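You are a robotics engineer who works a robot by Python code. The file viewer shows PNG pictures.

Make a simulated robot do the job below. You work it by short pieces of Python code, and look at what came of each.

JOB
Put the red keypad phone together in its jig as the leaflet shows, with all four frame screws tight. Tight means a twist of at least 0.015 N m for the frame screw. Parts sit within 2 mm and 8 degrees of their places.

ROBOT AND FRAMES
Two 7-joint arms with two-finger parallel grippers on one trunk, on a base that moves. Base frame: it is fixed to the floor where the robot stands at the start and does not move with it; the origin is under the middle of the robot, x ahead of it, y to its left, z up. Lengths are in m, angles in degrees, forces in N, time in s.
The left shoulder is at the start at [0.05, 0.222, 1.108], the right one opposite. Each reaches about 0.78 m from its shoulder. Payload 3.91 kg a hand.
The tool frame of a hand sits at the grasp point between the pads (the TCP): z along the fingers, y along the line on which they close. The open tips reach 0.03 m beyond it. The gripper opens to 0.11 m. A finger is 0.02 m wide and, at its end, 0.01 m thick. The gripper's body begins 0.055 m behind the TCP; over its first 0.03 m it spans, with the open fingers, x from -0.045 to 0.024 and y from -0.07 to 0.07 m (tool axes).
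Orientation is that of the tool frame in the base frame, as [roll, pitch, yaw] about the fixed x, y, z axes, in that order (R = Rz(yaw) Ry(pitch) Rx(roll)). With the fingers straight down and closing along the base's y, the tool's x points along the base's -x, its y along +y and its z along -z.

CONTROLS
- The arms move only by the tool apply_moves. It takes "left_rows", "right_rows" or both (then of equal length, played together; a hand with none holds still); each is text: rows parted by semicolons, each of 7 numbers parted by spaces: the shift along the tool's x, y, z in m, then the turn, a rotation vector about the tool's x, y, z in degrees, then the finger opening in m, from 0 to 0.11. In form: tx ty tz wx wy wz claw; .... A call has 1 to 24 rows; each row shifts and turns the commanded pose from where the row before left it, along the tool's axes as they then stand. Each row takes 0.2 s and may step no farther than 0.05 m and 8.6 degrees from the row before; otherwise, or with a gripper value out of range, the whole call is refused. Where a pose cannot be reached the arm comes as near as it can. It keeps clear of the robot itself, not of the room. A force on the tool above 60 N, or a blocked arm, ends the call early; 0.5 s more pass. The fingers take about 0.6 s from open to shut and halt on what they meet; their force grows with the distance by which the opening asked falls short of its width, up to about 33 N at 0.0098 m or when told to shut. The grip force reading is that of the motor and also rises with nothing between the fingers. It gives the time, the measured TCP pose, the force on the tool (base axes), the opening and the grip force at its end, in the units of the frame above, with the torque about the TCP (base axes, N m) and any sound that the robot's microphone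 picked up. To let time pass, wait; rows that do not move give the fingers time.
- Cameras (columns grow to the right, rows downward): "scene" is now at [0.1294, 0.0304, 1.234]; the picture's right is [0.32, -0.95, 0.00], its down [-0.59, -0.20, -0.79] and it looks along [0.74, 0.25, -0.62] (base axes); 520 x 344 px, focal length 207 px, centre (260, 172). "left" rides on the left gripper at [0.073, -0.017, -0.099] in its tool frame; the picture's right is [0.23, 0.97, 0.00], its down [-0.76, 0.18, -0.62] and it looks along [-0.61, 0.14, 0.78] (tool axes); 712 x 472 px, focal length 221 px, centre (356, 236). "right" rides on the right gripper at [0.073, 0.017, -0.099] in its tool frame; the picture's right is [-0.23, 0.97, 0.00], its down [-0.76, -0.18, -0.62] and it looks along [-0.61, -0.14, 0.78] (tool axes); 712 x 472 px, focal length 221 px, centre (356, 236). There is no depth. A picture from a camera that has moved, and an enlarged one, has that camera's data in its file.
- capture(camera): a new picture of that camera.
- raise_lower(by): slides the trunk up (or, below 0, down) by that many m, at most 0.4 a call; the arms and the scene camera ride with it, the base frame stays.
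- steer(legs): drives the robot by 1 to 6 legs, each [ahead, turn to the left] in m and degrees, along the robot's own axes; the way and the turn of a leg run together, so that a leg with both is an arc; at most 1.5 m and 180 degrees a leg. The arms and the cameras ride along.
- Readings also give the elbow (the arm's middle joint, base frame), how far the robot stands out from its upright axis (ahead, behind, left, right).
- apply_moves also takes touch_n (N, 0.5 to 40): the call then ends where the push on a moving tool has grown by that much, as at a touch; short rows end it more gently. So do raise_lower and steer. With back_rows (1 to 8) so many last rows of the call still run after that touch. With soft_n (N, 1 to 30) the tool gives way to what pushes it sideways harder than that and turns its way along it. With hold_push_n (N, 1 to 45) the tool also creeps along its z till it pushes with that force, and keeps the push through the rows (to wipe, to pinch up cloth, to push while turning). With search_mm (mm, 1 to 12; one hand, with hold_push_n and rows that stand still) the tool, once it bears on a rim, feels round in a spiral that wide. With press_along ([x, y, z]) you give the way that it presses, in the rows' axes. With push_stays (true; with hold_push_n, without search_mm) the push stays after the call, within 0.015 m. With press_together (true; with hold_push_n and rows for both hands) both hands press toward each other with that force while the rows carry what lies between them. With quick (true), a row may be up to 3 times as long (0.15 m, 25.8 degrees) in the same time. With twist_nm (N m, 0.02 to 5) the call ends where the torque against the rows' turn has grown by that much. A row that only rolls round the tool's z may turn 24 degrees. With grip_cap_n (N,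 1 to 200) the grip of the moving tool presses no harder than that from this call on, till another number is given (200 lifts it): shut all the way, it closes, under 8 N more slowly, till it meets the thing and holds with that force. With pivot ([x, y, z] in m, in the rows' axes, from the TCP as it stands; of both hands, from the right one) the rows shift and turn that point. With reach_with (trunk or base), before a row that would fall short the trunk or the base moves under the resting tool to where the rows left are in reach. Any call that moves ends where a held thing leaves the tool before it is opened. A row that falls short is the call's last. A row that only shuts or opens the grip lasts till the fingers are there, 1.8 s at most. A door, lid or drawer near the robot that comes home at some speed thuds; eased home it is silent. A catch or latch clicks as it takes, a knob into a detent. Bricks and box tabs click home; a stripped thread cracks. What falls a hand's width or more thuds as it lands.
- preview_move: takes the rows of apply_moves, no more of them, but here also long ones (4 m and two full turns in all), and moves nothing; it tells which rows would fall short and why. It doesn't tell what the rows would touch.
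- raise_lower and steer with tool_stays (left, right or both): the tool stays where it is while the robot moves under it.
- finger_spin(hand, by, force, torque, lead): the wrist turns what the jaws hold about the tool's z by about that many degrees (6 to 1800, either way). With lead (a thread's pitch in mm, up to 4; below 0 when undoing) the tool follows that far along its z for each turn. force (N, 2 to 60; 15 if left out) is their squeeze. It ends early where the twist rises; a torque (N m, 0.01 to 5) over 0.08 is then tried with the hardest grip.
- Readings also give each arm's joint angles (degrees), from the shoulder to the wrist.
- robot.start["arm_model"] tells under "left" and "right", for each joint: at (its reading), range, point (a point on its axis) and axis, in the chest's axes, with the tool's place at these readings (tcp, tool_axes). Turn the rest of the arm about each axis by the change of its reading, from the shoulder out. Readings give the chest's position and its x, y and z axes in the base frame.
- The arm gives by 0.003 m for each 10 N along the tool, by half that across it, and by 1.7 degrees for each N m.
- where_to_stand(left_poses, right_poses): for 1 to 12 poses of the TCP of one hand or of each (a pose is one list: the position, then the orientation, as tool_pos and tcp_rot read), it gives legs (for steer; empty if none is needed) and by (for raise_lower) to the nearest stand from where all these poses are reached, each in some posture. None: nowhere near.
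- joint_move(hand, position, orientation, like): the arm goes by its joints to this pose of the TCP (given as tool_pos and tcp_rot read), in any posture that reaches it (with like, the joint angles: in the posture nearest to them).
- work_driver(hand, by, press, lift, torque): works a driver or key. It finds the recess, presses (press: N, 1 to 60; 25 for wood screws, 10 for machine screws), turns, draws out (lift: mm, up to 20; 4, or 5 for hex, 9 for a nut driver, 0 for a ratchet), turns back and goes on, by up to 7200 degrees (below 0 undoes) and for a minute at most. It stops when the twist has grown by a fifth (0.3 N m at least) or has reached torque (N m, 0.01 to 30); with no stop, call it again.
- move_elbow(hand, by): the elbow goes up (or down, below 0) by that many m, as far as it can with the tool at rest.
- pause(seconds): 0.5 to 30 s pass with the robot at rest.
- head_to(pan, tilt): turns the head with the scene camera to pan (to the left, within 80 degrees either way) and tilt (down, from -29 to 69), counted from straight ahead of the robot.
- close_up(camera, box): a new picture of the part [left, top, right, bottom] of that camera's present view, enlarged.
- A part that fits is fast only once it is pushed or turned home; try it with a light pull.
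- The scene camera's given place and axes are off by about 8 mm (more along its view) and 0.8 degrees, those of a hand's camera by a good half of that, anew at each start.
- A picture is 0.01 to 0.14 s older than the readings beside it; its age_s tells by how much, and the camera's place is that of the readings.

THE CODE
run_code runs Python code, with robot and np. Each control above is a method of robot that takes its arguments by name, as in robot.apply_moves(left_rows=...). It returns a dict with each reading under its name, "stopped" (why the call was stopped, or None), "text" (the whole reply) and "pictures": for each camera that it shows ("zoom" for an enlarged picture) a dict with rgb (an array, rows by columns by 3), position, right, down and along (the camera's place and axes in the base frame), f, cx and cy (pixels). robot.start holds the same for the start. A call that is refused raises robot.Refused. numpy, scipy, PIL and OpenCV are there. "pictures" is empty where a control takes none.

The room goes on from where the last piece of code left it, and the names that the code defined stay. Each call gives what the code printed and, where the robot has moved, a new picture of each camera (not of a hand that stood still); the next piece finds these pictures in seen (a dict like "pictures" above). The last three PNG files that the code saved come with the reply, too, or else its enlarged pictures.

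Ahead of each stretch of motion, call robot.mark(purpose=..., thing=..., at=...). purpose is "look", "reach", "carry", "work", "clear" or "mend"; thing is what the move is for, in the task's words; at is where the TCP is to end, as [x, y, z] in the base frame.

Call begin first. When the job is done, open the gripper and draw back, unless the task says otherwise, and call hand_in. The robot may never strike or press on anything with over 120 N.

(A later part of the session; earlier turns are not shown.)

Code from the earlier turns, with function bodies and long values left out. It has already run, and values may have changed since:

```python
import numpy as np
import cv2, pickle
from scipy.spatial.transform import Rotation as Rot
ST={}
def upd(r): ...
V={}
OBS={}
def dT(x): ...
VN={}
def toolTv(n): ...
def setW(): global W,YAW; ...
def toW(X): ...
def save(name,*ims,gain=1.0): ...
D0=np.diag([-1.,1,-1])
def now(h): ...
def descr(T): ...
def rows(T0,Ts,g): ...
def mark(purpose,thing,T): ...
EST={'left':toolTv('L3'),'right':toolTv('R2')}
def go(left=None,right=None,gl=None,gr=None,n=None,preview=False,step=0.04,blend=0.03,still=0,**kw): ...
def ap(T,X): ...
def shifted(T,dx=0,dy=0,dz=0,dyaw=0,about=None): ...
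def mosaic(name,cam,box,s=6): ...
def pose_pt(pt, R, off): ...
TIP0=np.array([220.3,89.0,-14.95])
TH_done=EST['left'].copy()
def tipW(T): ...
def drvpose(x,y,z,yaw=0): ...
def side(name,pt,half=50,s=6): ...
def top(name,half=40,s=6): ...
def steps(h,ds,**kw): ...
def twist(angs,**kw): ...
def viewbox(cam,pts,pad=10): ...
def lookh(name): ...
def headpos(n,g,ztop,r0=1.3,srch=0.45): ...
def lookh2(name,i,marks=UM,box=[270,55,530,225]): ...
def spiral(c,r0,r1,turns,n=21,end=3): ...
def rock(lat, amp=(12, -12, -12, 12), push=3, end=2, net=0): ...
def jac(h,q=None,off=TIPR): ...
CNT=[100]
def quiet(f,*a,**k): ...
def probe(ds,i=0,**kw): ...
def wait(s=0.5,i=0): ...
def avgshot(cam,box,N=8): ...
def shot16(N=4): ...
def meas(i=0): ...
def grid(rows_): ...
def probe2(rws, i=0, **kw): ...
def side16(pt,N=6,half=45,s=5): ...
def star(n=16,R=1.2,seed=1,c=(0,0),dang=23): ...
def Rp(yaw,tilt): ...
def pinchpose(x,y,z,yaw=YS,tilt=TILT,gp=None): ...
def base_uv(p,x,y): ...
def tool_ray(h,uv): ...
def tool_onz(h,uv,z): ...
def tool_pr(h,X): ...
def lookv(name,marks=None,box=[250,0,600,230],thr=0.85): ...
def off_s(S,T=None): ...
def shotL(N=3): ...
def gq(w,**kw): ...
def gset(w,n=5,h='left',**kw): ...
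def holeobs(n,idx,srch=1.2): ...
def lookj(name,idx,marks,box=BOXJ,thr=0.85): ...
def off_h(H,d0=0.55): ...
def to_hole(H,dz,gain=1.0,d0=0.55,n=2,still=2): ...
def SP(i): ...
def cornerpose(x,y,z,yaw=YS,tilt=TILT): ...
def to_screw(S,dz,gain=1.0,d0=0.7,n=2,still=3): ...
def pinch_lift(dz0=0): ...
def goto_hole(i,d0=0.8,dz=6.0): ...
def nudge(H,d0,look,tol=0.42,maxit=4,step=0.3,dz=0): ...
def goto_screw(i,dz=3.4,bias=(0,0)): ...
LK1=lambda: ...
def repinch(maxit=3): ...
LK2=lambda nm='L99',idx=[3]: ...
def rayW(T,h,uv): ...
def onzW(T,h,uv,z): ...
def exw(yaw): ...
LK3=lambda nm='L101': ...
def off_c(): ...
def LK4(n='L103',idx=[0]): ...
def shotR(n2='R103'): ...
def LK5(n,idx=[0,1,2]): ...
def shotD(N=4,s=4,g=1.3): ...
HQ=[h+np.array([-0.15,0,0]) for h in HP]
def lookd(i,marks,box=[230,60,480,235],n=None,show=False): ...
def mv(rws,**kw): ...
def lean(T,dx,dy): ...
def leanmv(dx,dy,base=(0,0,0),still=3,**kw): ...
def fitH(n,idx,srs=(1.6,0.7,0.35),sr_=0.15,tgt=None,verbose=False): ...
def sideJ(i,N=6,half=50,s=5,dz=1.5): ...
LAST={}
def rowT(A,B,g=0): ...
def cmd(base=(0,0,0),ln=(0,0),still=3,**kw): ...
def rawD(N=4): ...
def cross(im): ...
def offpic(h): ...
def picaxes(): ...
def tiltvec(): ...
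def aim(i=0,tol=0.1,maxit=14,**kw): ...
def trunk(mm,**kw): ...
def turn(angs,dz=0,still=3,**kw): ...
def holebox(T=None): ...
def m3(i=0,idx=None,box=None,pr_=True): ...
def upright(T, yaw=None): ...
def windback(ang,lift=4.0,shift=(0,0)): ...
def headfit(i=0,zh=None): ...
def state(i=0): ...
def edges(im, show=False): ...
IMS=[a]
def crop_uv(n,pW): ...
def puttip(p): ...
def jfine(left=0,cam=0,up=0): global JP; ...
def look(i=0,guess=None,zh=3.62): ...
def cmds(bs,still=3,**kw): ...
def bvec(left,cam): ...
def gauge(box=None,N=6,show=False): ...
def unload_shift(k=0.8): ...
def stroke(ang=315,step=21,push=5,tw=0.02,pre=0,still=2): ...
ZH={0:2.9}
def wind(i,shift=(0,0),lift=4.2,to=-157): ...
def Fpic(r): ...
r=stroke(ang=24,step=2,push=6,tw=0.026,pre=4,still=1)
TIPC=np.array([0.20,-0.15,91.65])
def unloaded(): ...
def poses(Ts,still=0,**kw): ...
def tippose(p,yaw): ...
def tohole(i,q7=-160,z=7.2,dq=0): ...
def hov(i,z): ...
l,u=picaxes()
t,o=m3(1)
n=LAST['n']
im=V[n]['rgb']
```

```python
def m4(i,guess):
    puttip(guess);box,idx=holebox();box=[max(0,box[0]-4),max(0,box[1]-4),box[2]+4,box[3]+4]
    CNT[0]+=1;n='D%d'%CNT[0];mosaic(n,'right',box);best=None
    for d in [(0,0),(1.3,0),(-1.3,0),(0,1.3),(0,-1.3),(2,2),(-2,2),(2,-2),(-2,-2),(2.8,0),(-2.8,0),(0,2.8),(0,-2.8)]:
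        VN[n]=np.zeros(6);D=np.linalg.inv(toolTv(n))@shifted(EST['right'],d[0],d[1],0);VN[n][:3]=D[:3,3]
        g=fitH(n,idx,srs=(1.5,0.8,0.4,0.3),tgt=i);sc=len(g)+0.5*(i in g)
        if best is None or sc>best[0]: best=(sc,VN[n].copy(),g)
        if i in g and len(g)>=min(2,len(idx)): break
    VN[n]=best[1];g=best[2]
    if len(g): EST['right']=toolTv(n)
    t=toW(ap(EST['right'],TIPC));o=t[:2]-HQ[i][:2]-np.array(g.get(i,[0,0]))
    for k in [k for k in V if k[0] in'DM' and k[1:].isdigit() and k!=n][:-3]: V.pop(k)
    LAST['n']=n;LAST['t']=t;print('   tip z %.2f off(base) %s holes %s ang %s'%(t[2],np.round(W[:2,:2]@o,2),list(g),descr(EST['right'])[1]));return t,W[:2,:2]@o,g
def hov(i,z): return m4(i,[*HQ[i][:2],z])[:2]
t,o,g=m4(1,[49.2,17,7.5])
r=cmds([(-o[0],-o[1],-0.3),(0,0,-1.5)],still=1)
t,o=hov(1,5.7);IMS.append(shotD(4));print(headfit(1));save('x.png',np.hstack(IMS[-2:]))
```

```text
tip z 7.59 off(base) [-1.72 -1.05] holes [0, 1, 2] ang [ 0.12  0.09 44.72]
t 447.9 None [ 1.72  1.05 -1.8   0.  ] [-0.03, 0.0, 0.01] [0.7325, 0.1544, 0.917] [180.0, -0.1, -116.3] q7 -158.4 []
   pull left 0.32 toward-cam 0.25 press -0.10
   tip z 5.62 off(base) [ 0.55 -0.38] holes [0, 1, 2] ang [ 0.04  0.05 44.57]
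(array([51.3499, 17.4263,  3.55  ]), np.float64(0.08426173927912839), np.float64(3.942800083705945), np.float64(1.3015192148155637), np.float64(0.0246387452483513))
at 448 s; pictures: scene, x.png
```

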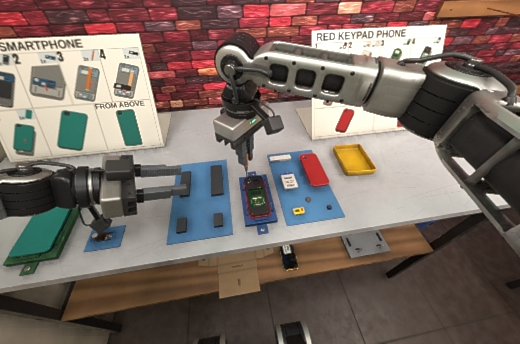

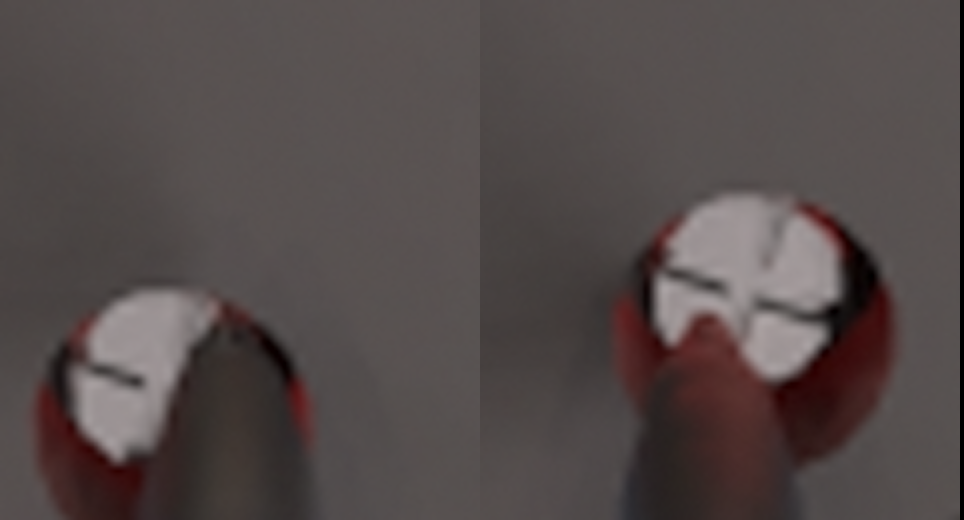

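```python
def centre(i,o,z,tol=0.55,dz=-0.7,maxit=3):
    t=LAST['t']
    for k in range(maxit):
        if np.linalg.norm(o)<=tol: break
        d=dz if t[2]+dz>ZH[i]+0.7 else 0
        quiet(cmds,[(-o[0]*0.9,-o[1]*0.9,d)],still=0);t,o=hov(i,t[2]+d)
    return t,o
ZH[1]=3.9
mark('work','frame screw far left',tippose([*HQ[1][:2],3.9],descr(EST['right'])[1][2]))
t,o=centre(1,o,5.6)
if np.linalg.norm(o)<0.7:
    r=stroke(ang=325,step=21.7,pre=3,still=0)
    t,o,g=m4(1,[*HQ[1][:2],3.6]);print(headfit(1))
IMS.append(shotD(4));save('x.png',np.hstack(IMS[-2:]))
```

```text
tip z 5.61 off(base) [-0.43  0.34] holes [0, 1, 2] ang [-0.04  0.02 44.53]
   tip z 3.89 off(base) [ 0.34 -0.23] holes [0, 1, 2] ang [ 0.05 -0.03 44.56]
t 453.7 stop: None turned 323 q7 164.9 Tq [-0.05, 0.07, 0.01] [0.7307, 0.1541, 0.9139] [-179.8, 0.1, -80.8] []
   pull left 1.28 toward-cam -0.46 press 5.70
   tip z 3.68 off(base) [ 0.41 -0.16] holes [0, 1, 2, 3] ang [-0.07 -0.17 80.06]
(array([51.3255, 17.4596,  3.55  ]), np.float64(0.06727438455557934), np.float64(3.698350086149305), np.float64(1.2762162020622858), np.float64(0.0416925088411878))
at 454 s; pictures: scene, right, x.png
```

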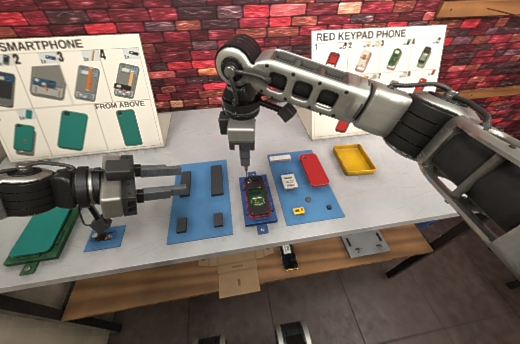

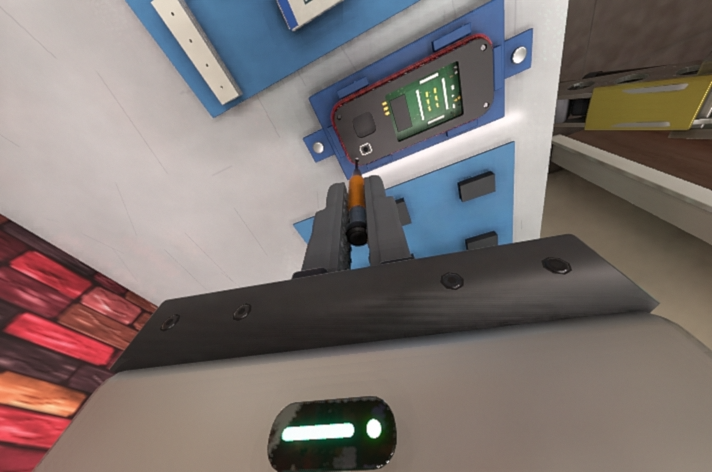

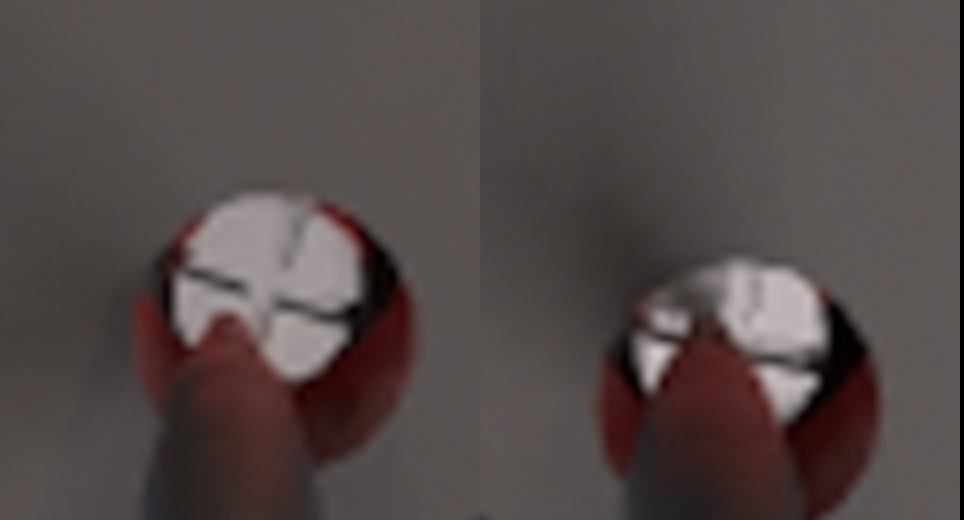

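```python
def wind(i,to=-160):
    stopped=ST['stopped'];lift=2.0 if stopped else 4.2
    F=np.array(ST['right_wrist_force']);ang=ST['right_joint angles'][6]-to;n=int(np.ceil(ang/23.8))
    quiet(cmds,[(0,0,lift/2)]*2+[(0,0,0,-ang/n)]*n,still=0)
    return hov(i,ZH[i]+1.5)
def cycle(i,pics):
    t,o=wind(i);hf=headfit(i);print('   head z %.2f (r %.2f)'%(hf[2],hf[3]))
    t,o=centre(i,o,t[2],tol=0.75,dz=-0.5,maxit=2);pics.append(shotD(4))
    if np.linalg.norm(o)>0.9: print('not centred');return None
    r=stroke(ang=328,step=22,pre=2,still=0)
    t,o,g=m4(i,[*HQ[i][:2],ZH[i]-0.25]);ZH[i]-=0.27;pics.append(shotD(4));return r
def sheet(pics,n=4):
    ps=[p[150:,:] for p in pics];ps+=[np.zeros_like(ps[0])]*(-len(ps)%n)
    return cv2.resize(np.vstack([np.hstack(ps[k:k+n]) for k in range(0,len(ps),n)]),None,fx=0.75,fy=0.75,interpolation=cv2.INTER_AREA)
ZH[1]=3.63;pics=[]
for k in range(4):
    r=cycle(1,pics)
    if r is None or r['stopped'] or 'heard' in r['text']: break
save('x.png',sheet(pics))
```

```text
tip z 5.56 off(base) [ 0.45 -0.33] holes [0, 1, 2] ang [ 0.2   0.19 44.43]
   head z 3.61 (r 1.29)
t 462.4 stop: None turned 327 q7 168.4 Tq [-0.05, 0.02, 0.0] [0.7307, 0.1543, 0.9149] [180.0, 0.2, -84.1] []
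   pull left 1.06 toward-cam -0.51 press 5.50
   tip z 3.41 off(base) [ 0.19 -0.22] holes [0, 1, 2, 3] ang [ 0.08 -0.24 76.8 ]
   tip z 5.11 off(base) [-0.14 -0.11] holes [0, 1, 2] ang [ 0.43  0.1  44.73]
   head z 3.31 (r 1.30)
t 471.5 stop: None turned 327 q7 168.1 Tq [0.06, 0.04, 0.05] [0.731, 0.1546, 0.9142] [180.0, 0.2, -83.7] []
   pull left 1.31 toward-cam 0.08 press 3.70
   tip z 3.15 off(base) [ 0.01 -0.38] holes [0, 1, 2, 3] ang [ 0.14 -0.05 77.22]
   tip z 4.61 off(base) [-0.35  0.22] holes [0, 1, 2] ang [ 0.29  0.13 45.23]
   head z 3.36 (r 1.27)
t 479.8 stop: None turned 327 q7 168.3 Tq [0.04, 0.01, 0.02] [0.731, 0.1542, 0.9137] [-179.8, 0.1, -83.9] []
   pull left 0.20 toward-cam -0.02 press 3.40
   tip z 2.98 off(base) [ 0.52 -0.07] holes [0, 1, 2, 3] ang [-0.08 -0.16 77.32]
   tip z 4.33 off(base) [-0.76  0.1 ] holes [0, 1, 2] ang [ 0.28  0.29 45.65]
   head z 3.42 (r 1.27)
   tip z 4.32 off(base) [0.28 0.36] holes [0, 1, 2] ang [ 0.17  0.34 45.5 ]
t 487.8 stop: stopped in row 12 (right hand): the torque grew by the amount asked; the commanded pose is now the measured one turned 205 q7 45.6 Tq [-0.01, 0.0, -0.02] [0.7332, 0.1554, 0.914] [-179.8, -0.1, 39.3] []
   pull left -0.23 toward-cam 0.22 press 0.00
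   tip z 3.00 off(base) [0.3  0.17] holes [0, 1] ang [  -0.12    0.14 -159.7 ]
at 488 s; pictures: scene, right, x.png
```

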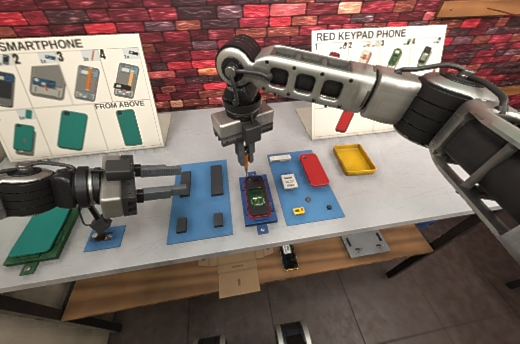

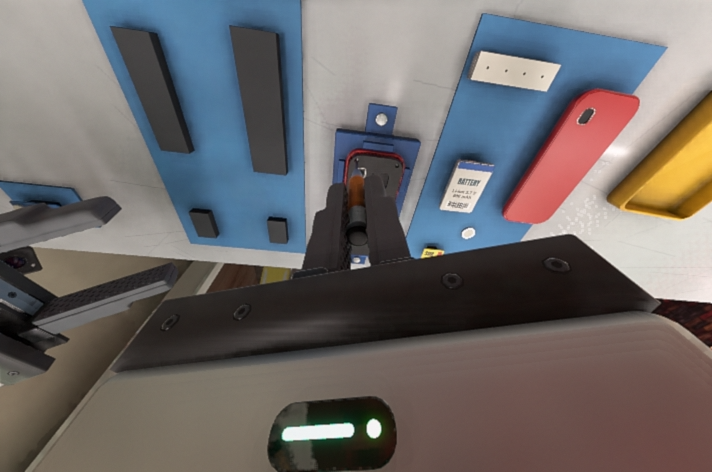

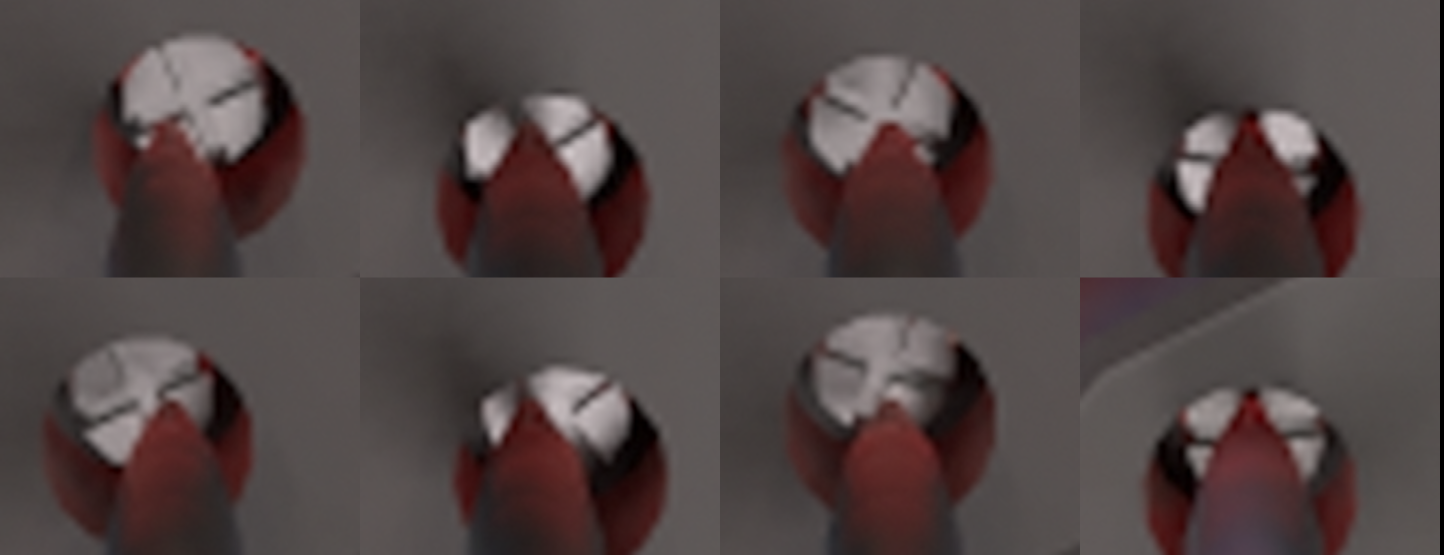

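```python
pics=[shotD(4)]
r=stroke(ang=30,step=3,push=6.5,tw=0.023,pre=3,still=0)
t,o,g=m4(1,LAST['t']);pics.append(shotD(4));save('x.png',np.hstack(pics))
```

```text
t 489.3 stop: stopped in row 6 (right hand): the torque grew by the amount asked; the commanded pose is now the measured one turned 2 q7 48.1 Tq [0.0, 0.04, 0.04] [0.733, 0.1555, 0.914] [-179.8, -0.2, 37.0] []
   pull left 1.26 toward-cam 0.37 press -0.50
   tip z 3.03 off(base) [0.41 0.35] holes [0, 1] ang [   0.06    0.27 -162.03]
at 489 s; pictures: scene, x.png
```

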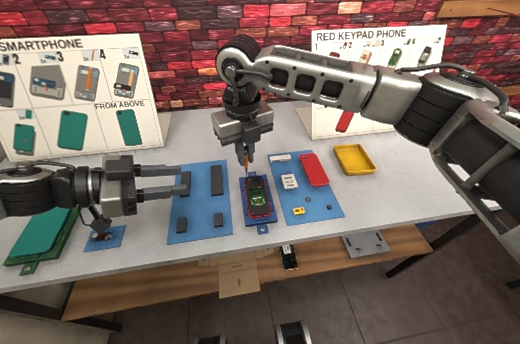

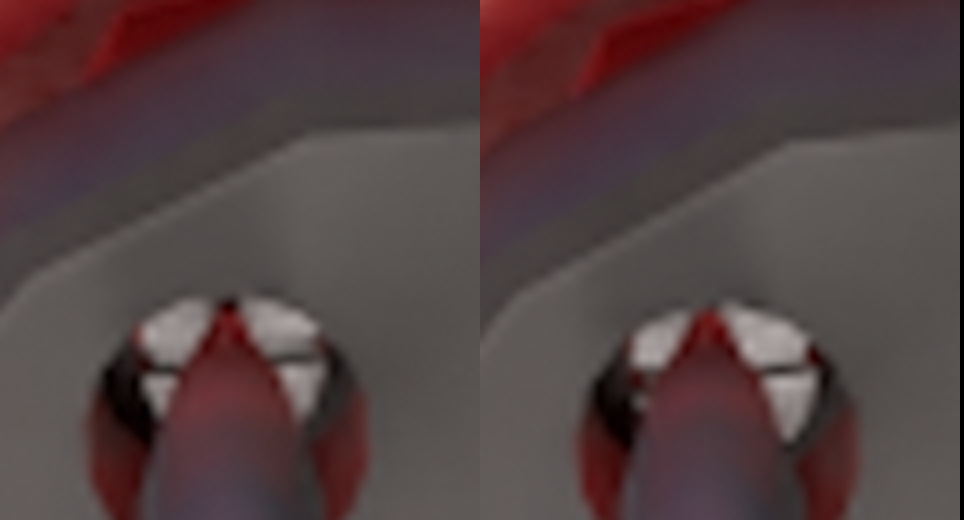

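```python
ST['right_wrist_force']=[0,0,0]
t,o=tohole(2,q7=-152,z=7.0);pics=[shotD(4)];print(headfit(2));save('x.png',np.hstack(pics))
```

```text
t 493.5 None [0.6367, 0.1224, 0.9181] [179.8, -0.2, -123.2] q7 -132.5 [-1.1, 0.1, -0.2] []
   tip z 6.43 off(base) [1.87 0.42] holes [0, 2, 3] ang [ 0.3   0.21 38.01]
(array([-51.2833,  17.4292,   3.55  ]), np.float64(-0.07940791997505413), np.float64(3.8544052907023447), np.float64(1.3009894883124031), np.float64(0.022915570374202665))
at 494 s; pictures: scene, right, x.png
```

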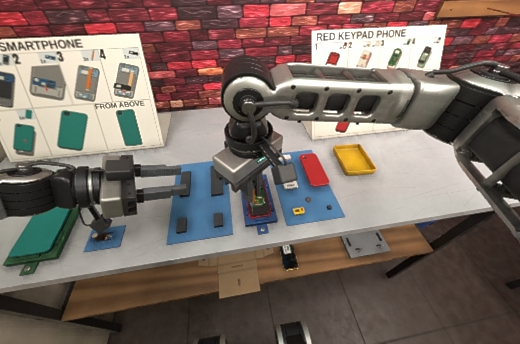

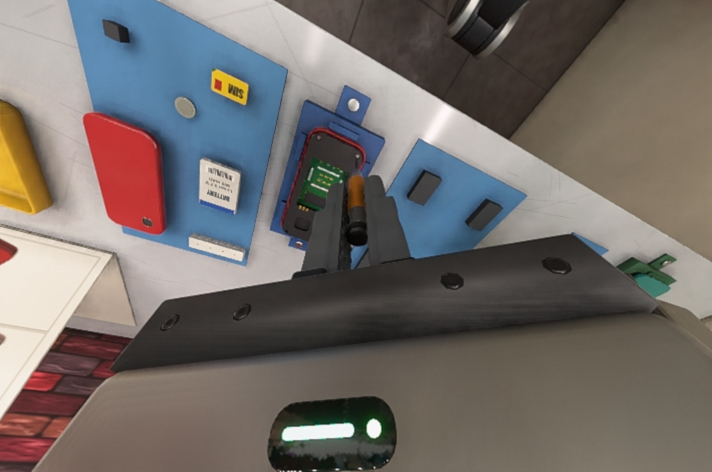

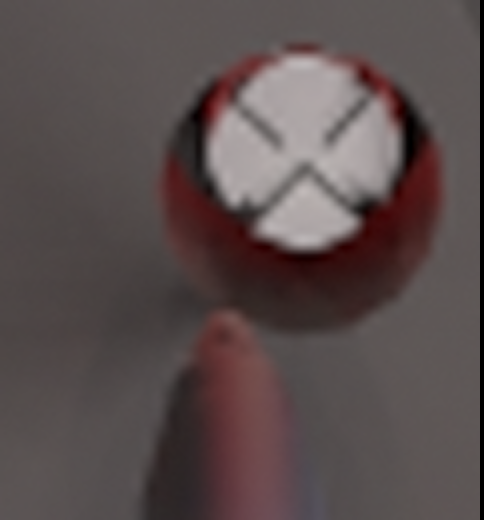

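```python
i=2;ZH[i]=3.9
mark('work','frame screw near left',tippose([*HQ[i][:2],3.9],descr(EST['right'])[1][2]))
quiet(cmds,[(-o[0]/2,-o[1]/2,0,-8),(-o[0]/2,-o[1]/2,0,-8),(0,0,-0.6,-8)],still=0);t,o=hov(i,5.8)
t,o=centre(i,o,t[2],tol=0.6,dz=-0.5);pics=[shotD(4)]
if np.linalg.norm(o)<0.7:
    r=stroke(ang=166-ST['right_joint angles'][6],step=22,pre=3,still=0)
    t,o,g=m4(i,[*HQ[i][:2],3.6]);print(headfit(i));pics.append(shotD(4))
save('x.png',np.hstack(pics))
```

```text
tip z 6.31 off(base) [-0.72 -0.16] holes [0, 1, 2, 3] ang [ 0.29  0.19 61.98]
   tip z 5.46 off(base) [0.28 0.14] holes [0, 1, 2, 3] ang [ 0.28  0.25 61.84]
t 499.4 stop: None turned 320 q7 164.4 Tq [-0.03, 0.06, -0.03] [0.6348, 0.1217, 0.9149] [179.9, 0.2, -60.6] []
   pull left 0.88 toward-cam -0.77 press 4.70
   tip z 3.45 off(base) [0.24 0.15] holes [0, 1, 2, 3] ang [  0.12  -0.16 100.85]
(array([-51.3384,  17.3712,   3.55  ]), np.float64(0.0402013775121222), np.float64(3.7385736675680556), np.float64(1.298369345693299), np.float64(0.01662569140983361))
at 499 s; pictures: scene, right, x.png
```

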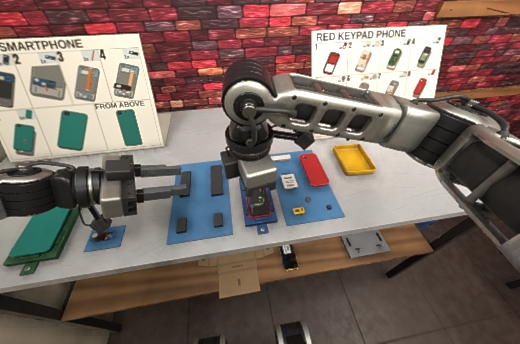

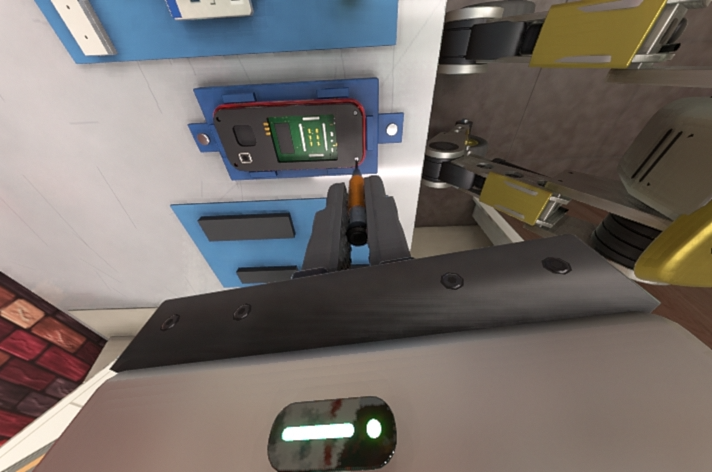

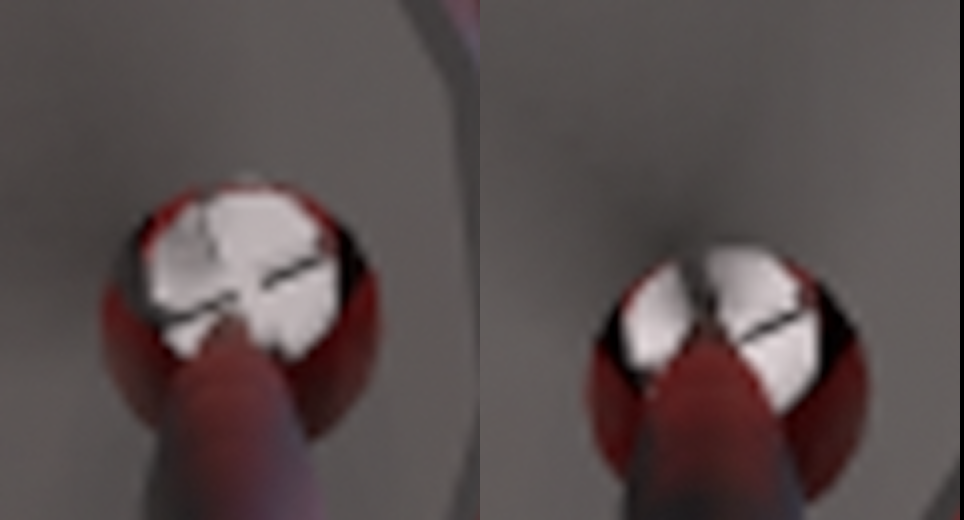

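```python
def finish(i,pics):
    for k in range(5):
        r=cycle(i,pics)
        if r is None or 'heard' in r['text']: return False
        if r['stopped']: break
    else: return False
    if ST['right_joint angles'][6]>145: t,o=wind(i,to=60)
    r=stroke(ang=30,step=3,push=6.5,tw=0.023,pre=3,still=0);t,o,g=m4(i,LAST['t']);pics.append(shotD(4));return bool(r['stopped'])
ZH[2]=3.6;pics=[]
print(finish(2,pics));save('x.png',sheet(pics))
```

```text
tip z 4.60 off(base) [0.35 0.61] holes [0, 1, 2, 3] ang [ 0.4   0.18 64.44]
   head z 3.84 (r 1.30)
t 507.5 stop: None turned 327 q7 168.2 Tq [0.03, 0.03, 0.0] [0.6349, 0.122, 0.9147] [-179.8, 0.3, -64.7] []
   pull left -0.54 toward-cam 1.00 press 4.70
   tip z 3.22 off(base) [0.7  0.61] holes [0, 1, 2, 3] ang [-0.05 -0.3  96.57]
   tip z 4.68 off(base) [0.63 1.08] holes [0, 1, 2, 3] ang [ 0.15 -0.19 64.37]
   head z 3.65 (r 1.28)
   tip z 4.82 off(base) [ 0.09 -0.26] holes [0, 1, 2, 3] ang [ 0.09 -0.2  64.3 ]
t 516.4 stop: None turned 326 q7 167.8 Tq [-0.03, 0.03, 0.04] [0.6355, 0.1207, 0.9149] [-179.9, 0.1, -64.8] []
   pull left -0.18 toward-cam -0.97 press 3.80
   tip z 3.02 off(base) [0.32 0.17] holes [0, 1, 2, 3] ang [ 0.16 -0.13 96.47]
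   tip z 4.71 off(base) [0.43 0.54] holes [0, 1, 2, 3] ang [ 0.17  0.06 64.13]
   head z 3.51 (r 1.28)
t 524.6 stop: None turned 327 q7 168.3 Tq [-0.05, -0.07, 0.04] [0.6339, 0.122, 0.9129] [-179.6, 0.1, -65.0] []
   pull left -0.20 toward-cam -0.96 press 4.30
   tip z 2.60 off(base) [0.44 0.42] holes [0, 1, 2, 3] ang [-0.23 -0.07 96.06]
   tip z 4.18 off(base) [-0.22  0.52] holes [0, 1, 2, 3] ang [ 0.18  0.13 64.49]
   head z 3.46 (r 1.26)
t 531.9 stop: stopped in row 13 (right hand): the torque grew by the amount asked; the commanded pose is now the measured one turned 200 q7 41.3 Tq [-0.01, 0.04, -0.03] [0.6347, 0.1214, 0.9141] [-180.0, 0.0, 62.7] []
   pull left 0.38 toward-cam -0.96 press 0.10
   tip z 2.71 off(base) [0.04 0.51] holes [0, 1, 2] ang [   0.1     0.03 -136.25]
t 533.4 stop: stopped in row 6 (right hand): the torque grew by the amount asked; the commanded pose is now the measured one turned 3 q7 43.9 Tq [-0.02, -0.02, 0.04] [0.6346, 0.1214, 0.9141] [-179.8, -0.1, 60.1] []
   pull left -0.26 toward-cam -0.44 press 0.90
   tip z 2.72 off(base) [0.1  0.61] holes [0, 1, 2, 3] ang [   0.09    0.1  -138.87]
True
at 533 s; pictures: scene, right, x.png
```

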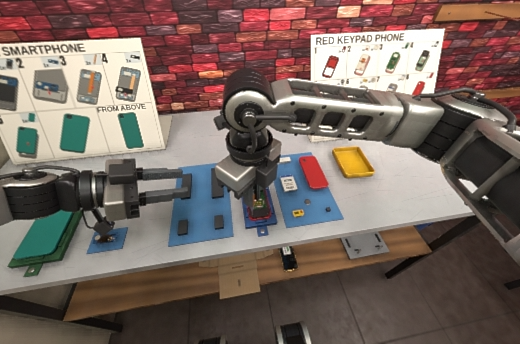

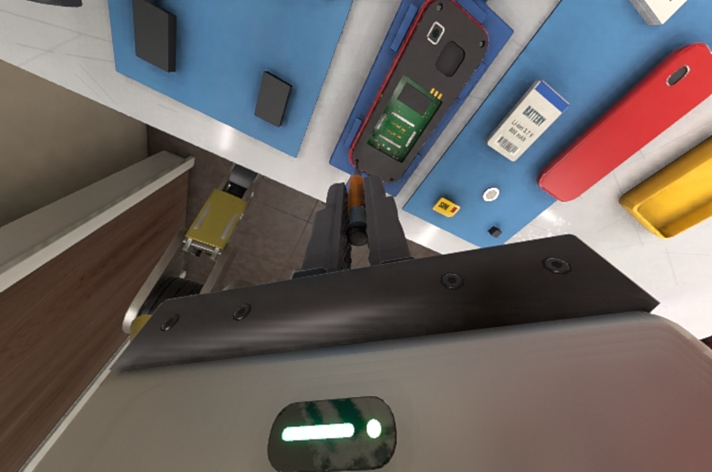

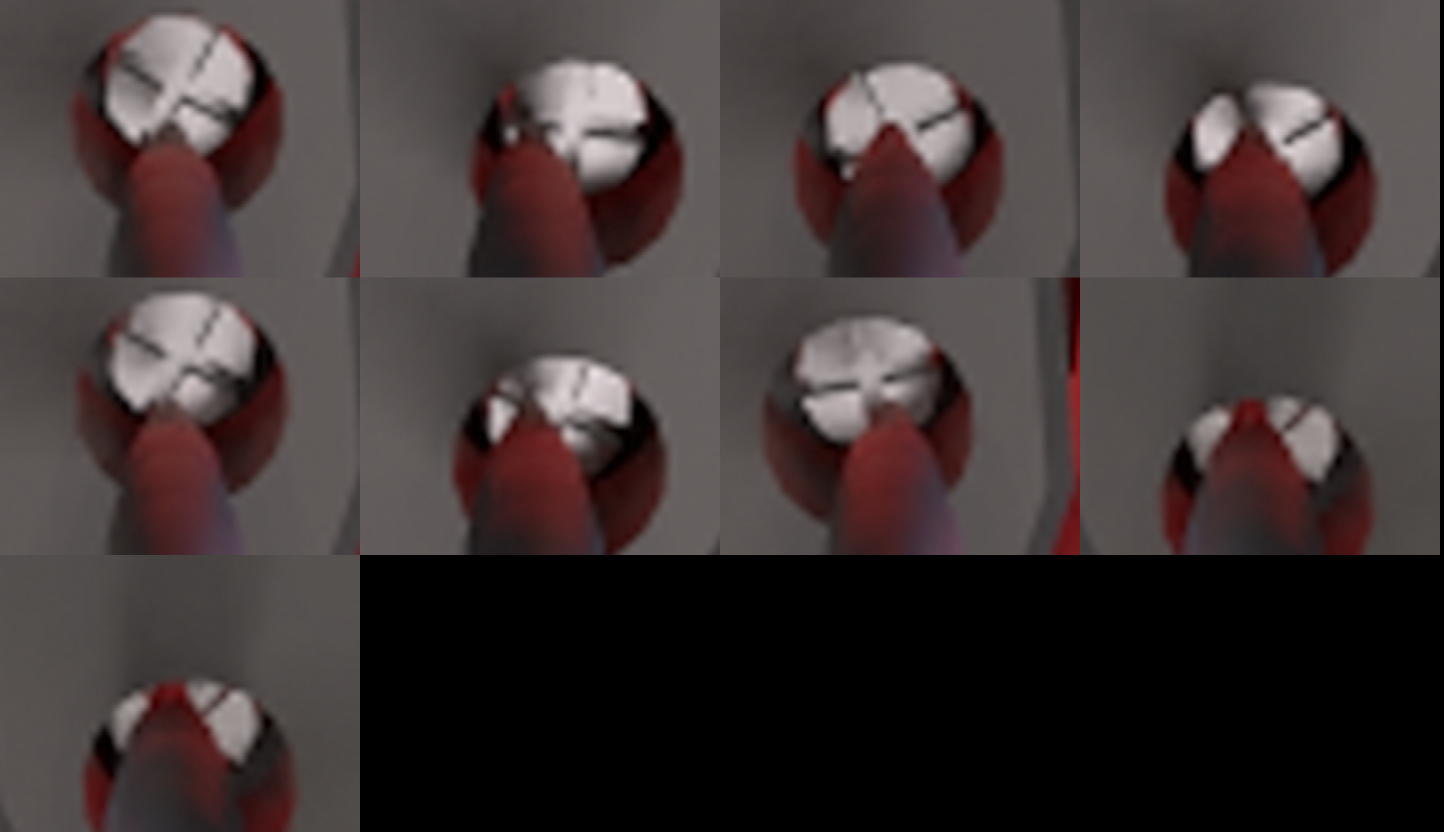

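```python
ST['right_wrist_force']=[0,0,0]
i=3;ZH[i]=3.9
t,o=tohole(3,q7=-158,z=7.2)
mark('work','frame screw near right',tippose([*HQ[i][:2],3.9],descr(EST['right'])[1][2]))
dz=6.0-t[2]
quiet(cmds,[(-o[0]*.9,-o[1]*.9,0),(0,0,min(0,dz))],still=0);t,o=hov(i,6.0)
t,o=centre(i,o,t[2],tol=0.6,dz=-0.5);pics=[shotD(4)]
if np.linalg.norm(o)<0.7:
    r=stroke(ang=168-ST['right_joint angles'][6],step=22,pre=3,still=0)
    t,o,g=m4(i,[*HQ[i][:2],3.6]);print(headfit(i));pics.append(shotD(4))
save('x.png',np.hstack(pics))
```

```text
t 537.7 None [0.648, 0.0885, 0.9181] [179.6, -0.1, -97.8] q7 -161.0 [-0.5, -0.2, -0.2] []
   tip z 6.64 off(base) [1.16 0.63] holes [0, 1, 3] ang [ 0.41  0.23 63.19]
   tip z 6.83 off(base) [0.2  0.47] holes [0, 1, 3] ang [ 0.47  0.22 63.07]
t 542.9 stop: None turned 327 q7 166.0 Tq [-0.03, 0.05, 0.01] [0.6459, 0.0872, 0.9154] [179.9, 0.1, -66.4] []
   pull left 0.41 toward-cam -0.01 press 2.80
   tip z 3.40 off(base) [0.21 0.43] holes [0, 1, 3] ang [ 0.16 -0.13 94.65]
(array([-51.3525, -17.3866,   3.55  ]), np.float64(-0.021144908640596025), np.float64(4.014099871308948), np.float64(1.2928741630756708), np.float64(0.019142938142392985))
at 543 s; pictures: scene, right, x.png
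```

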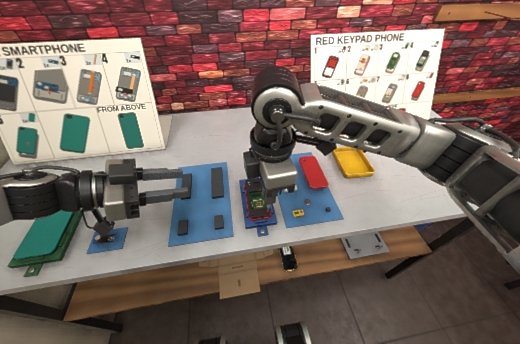

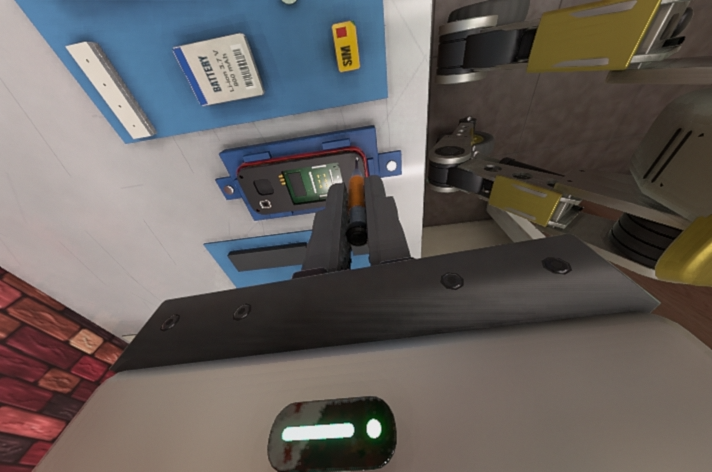

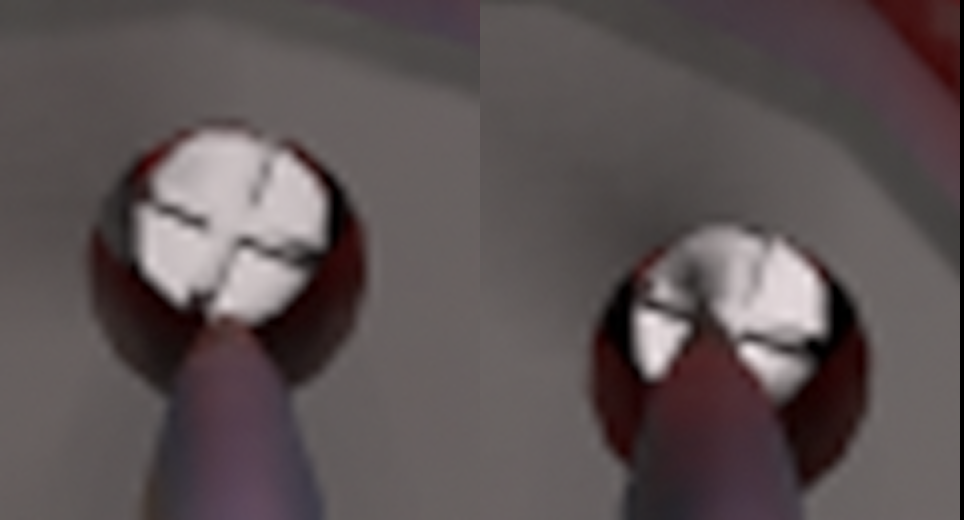

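```python
ZH[3]=3.6;pics=[]
print(finish(3,pics));save('x.png',sheet(pics,5))
```

```text
tip z 6.17 off(base) [-0.27  1.12] holes [0, 3] ang [ 0.13  0.18 60.4 ]
   head z 3.97 (r 1.28)
   tip z 5.77 off(base) [-0.07 -0.08] holes [0, 3] ang [ 0.29  0.13 60.37]
t 551.4 stop: None turned 326 q7 167.9 Tq [-0.03, 0.02, 0.03] [0.6468, 0.0884, 0.9144] [-179.9, 0.2, -68.6] []
   pull left 0.40 toward-cam -0.54 press 4.00
   tip z 3.20 off(base) [0.4  0.24] holes [0, 1, 3] ang [ 0.14 -0.17 92.49]
   tip z 5.32 off(base) [ 0.19 -0.01] holes [0, 3] ang [ 0.11 -0.18 59.95]
   head z 3.82 (r 1.28)
t 559.6 stop: None turned 326 q7 168.4 Tq [-0.13, 0.04, 0.01] [0.647, 0.0884, 0.9139] [-179.9, -0.1, -68.9] []
   pull left 1.38 toward-cam -1.60 press 4.50
   tip z 2.77 off(base) [0.49 0.18] holes [0, 1, 3] ang [ 0.07  0.13 92.31]
   tip z 4.28 off(base) [1.12 0.26] holes [0, 3] ang [ 0.25  0.21 60.5 ]
   head z 3.46 (r 1.26)
   tip z 4.54 off(base) [-1.02  0.01] holes [0, 3] ang [ 0.29  0.11 60.47]
   tip z 3.33 off(base) [-0.05  0.  ] holes [0, 3] ang [ 0.26  0.24 60.32]
t 568.8 stop: None turned 326 q7 168.1 Tq [-0.07, 0.07, 0.02] [0.6472, 0.0872, 0.9139] [179.9, 0.1, -68.3] []
   pull left 0.57 toward-cam -0.91 press 4.60
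   tip z 2.56 off(base) [-0.04  0.29] holes [0, 1, 3] ang [ 0.19 -0.09 92.67]
   tip z 4.56 off(base) [-0.05 -0.03] holes [0, 3] ang [-0.1  -0.06 60.73]
   head z 3.47 (r 1.23)
t 576.5 stop: stopped in row 13 (right hand): the torque grew by the amount asked; the commanded pose is now the measured one turned 225 q7 67.2 Tq [0.01, 0.0, 0.0] [0.6458, 0.0889, 0.9139] [-180.0, 0.1, 33.4] []
   pull left -0.67 toward-cam -0.48 press 1.10
   tip z 2.90 off(base) [0.22 0.09] holes [2, 3] ang [   0.11   -0.1  -165.84]
t 578.0 stop: stopped in row 5 (right hand): the torque grew by the amount asked; the commanded pose is now the measured one turned 2 q7 69.2 Tq [-0.02, 0.0, 0.02] [0.6455, 0.0891, 0.9138] [179.9, 0.0, 31.5] []
   pull left -1.15 toward-cam 0.22 press 0.50
   tip z 2.80 off(base) [0.06 0.18] holes [2, 3] ang [   0.18   -0.11 -167.77]
True
at 578 s; pictures: scene, right, x.png
```

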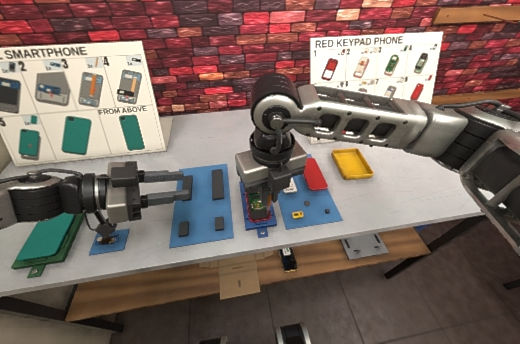

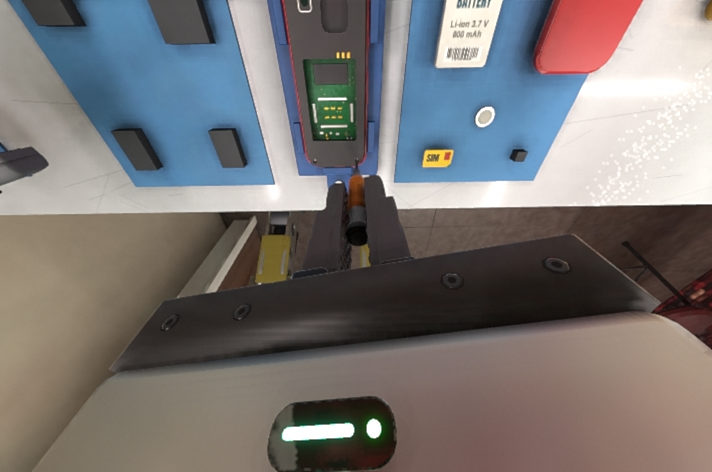

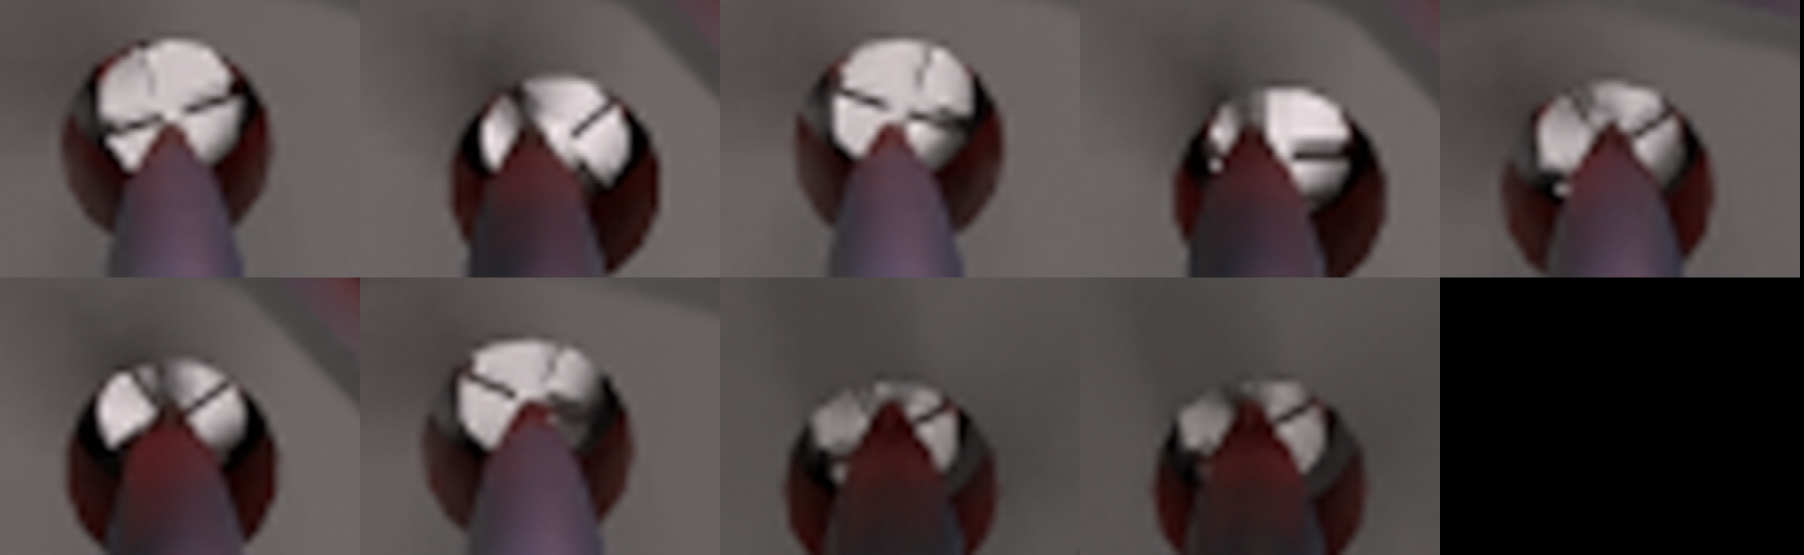

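```python
np.set_printoptions(precision=4,suppress=True)
Wi=np.linalg.inv(W)
for k in ['TH','TH_done','TD','Tlift','TLW']:
    T=Wi@globals()[k];print(k,np.round(T[:3,3]*1e3,1),'x',np.round(T[:3,0],3),'y',np.round(T[:3,1],3),'z',np.round(T[:3,2],3))
print(TIP0,ST['chest position'])
```

```text
TH [ 23.  116.1 145. ] x [ 0.  0. -1.] y [0.966 0.259 0.   ] z [ 0.259 -0.966  0.   ]
TH_done [ 22.1 116.3 144.9] x [ 0.002  0.    -1.   ] y [0.966 0.258 0.002] z [ 0.258 -0.966  0.   ]
TD [213.  137.3  12.3] x [ 0.092 -0.996 -0.008] y [-0.99  -0.091 -0.105] z [ 0.104  0.018 -0.994]
Tlift [148.  132.3  97.3] x [ 0.092 -0.996 -0.008] y [-0.99  -0.091 -0.105] z [ 0.104  0.018 -0.994]
TLW [  0. 178.  97.] x [-0.089  0.33  -0.94 ] y [0.966 0.259 0.   ] z [ 0.243 -0.908 -0.342]
[220.3   89.   -14.95] [0.2749, 0.0437, 1.1232]
at 578 s; pictures: none, as the robot has not moved
```

```python
print(descr(EST['left']),descr(now('left')),descr(EST['right']),descr(now('right')))
```

```text
(array([  1.37, 178.53,  91.14]), array([ -0.88, -70.1 , -73.89])) (array([ -0.01, 177.75,  90.44]), array([ -1.  , -70.03, -73.91])) (array([-51.3 , -17.27,  94.45]), array([   0.18,   -0.11, -167.77])) (array([-51.25, -16.62,  93.12]), array([   0.2 ,   -0.11, -167.81]))
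at 578 s; pictures: none, as the robot has not moved
```

```python
EST['left']=now('left')
TR=tippose([30,90,96],-105);THp=TH_done@dT([0.001,0,-0.022,0,0,0])
up=shifted(EST['right'],0,0,22)
go(left=[THp],right=[up,TR],gl=0.032,n=12,blend=0.02,preview=True)
mark('carry','screwdriver (to the left hand)',TR)
r=go(left=[THp],right=[up,TR],gl=0.032,n=12,blend=0.02)
```

```text
12 rows: every row is in reach
t 580.6 stopped: None
left [ 17.07 138.31 144.59] [  41.25  -89.59 -116.22] F [0.5, -0.2, -0.6] Tq [0.02, -0.01, -0.01] w 0.0321 gf 0.1 q [68.8, 61.9, -95.1, 111.4, 20.6, 27.0, 46.9]
right [ 30.46  92.01 187.22] [   0.29    0.03 -104.93] F [1.0, 1.1, -0.2] Tq [0.01, 0.0, -0.03] w 0.0105 gf 33.3 q [92.8, 4.5, -78.7, 78.2, -89.7, 101.8, -2.6]
  > left joints allow a turn about the tool's z of: [290.0, -150.0]
  > right joints allow a turn about the tool's z of: [170.0, -170.0]
at 581 s; pictures: scene, right, left
```

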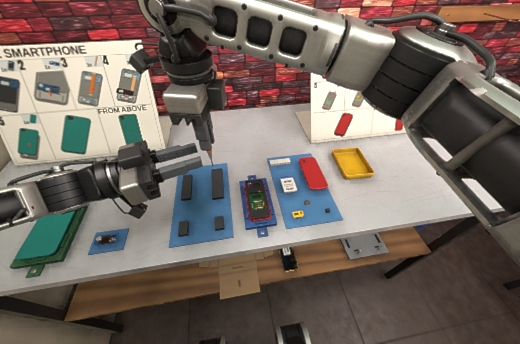

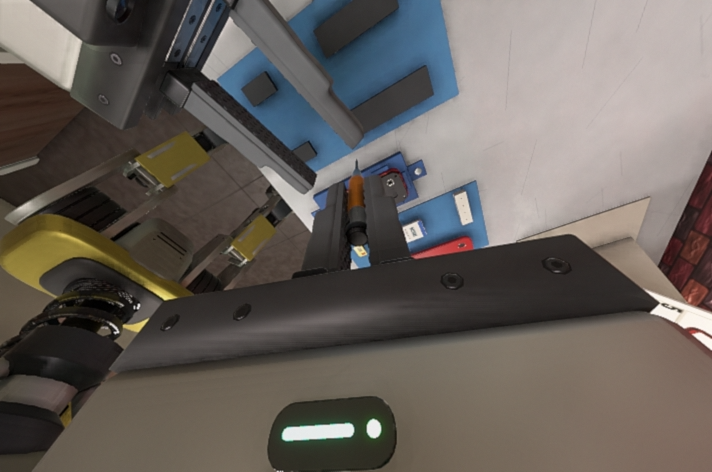

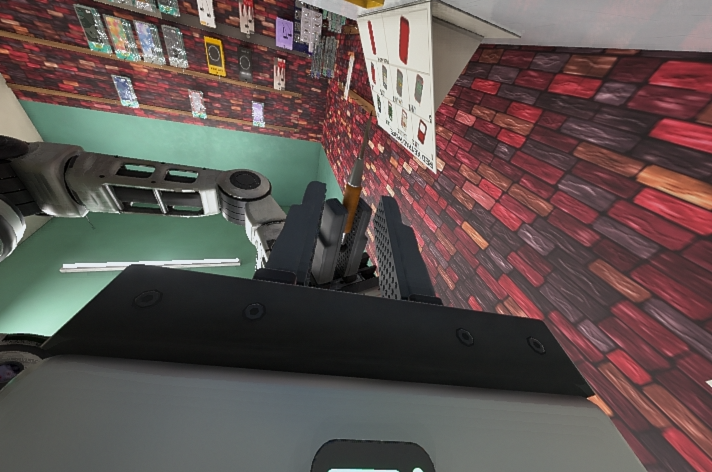

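```python
TLn,TRn=now('left'),now('right');Rel=np.linalg.inv(TLn)@TRn
def inL(p): return (Rel[:3,:3]@np.array(p,float)*1e-3+Rel[:3,3])*1e3
print('tip in left tool',inL(TIPC),'grip pt',inL(TIPC-[0,0,48]))
mosaic('HL','left',[310,105,410,235]);mosaic('HR','right',[280,100,400,230])
def m6(n,uv): return (np.array(uv)-V[n]['box'][:2])*6
a=V['HL']['rgb'].copy();a=(255*(a/255.)**(1/1.5)).astype(np.uint8)
for d in [0,10,20,30,40,50,61.65]:
    cv2.drawMarker(a,tuple(np.round(m6('HL',tool_pr('left',inL(TIPC-[0,0,d])))).astype(int).tolist()),(0,255,0),cv2.MARKER_CROSS,9,1)
b=V['HR']['rgb'].copy();Ri=np.linalg.inv(Rel)
for p in [(x,y,30) for x in(-9.8,9.8) for y in(-16,16)]:
    q=(Ri[:3,:3]@np.array(p,float)*1e-3+Ri[:3,3])*1e3
    cv2.drawMarker(b,tuple(np.round(m6('HR',tool_pr('right',q))).astype(int).tolist()),(0,255,0),cv2.MARKER_CROSS,9,1)
save('x.png',np.hstack([a,b]))
```

```text
tip in left tool [48.7617  1.0911 48.3964] grip pt [ 0.763   1.0953 48.0341]
at 581 s; pictures: x.png
```

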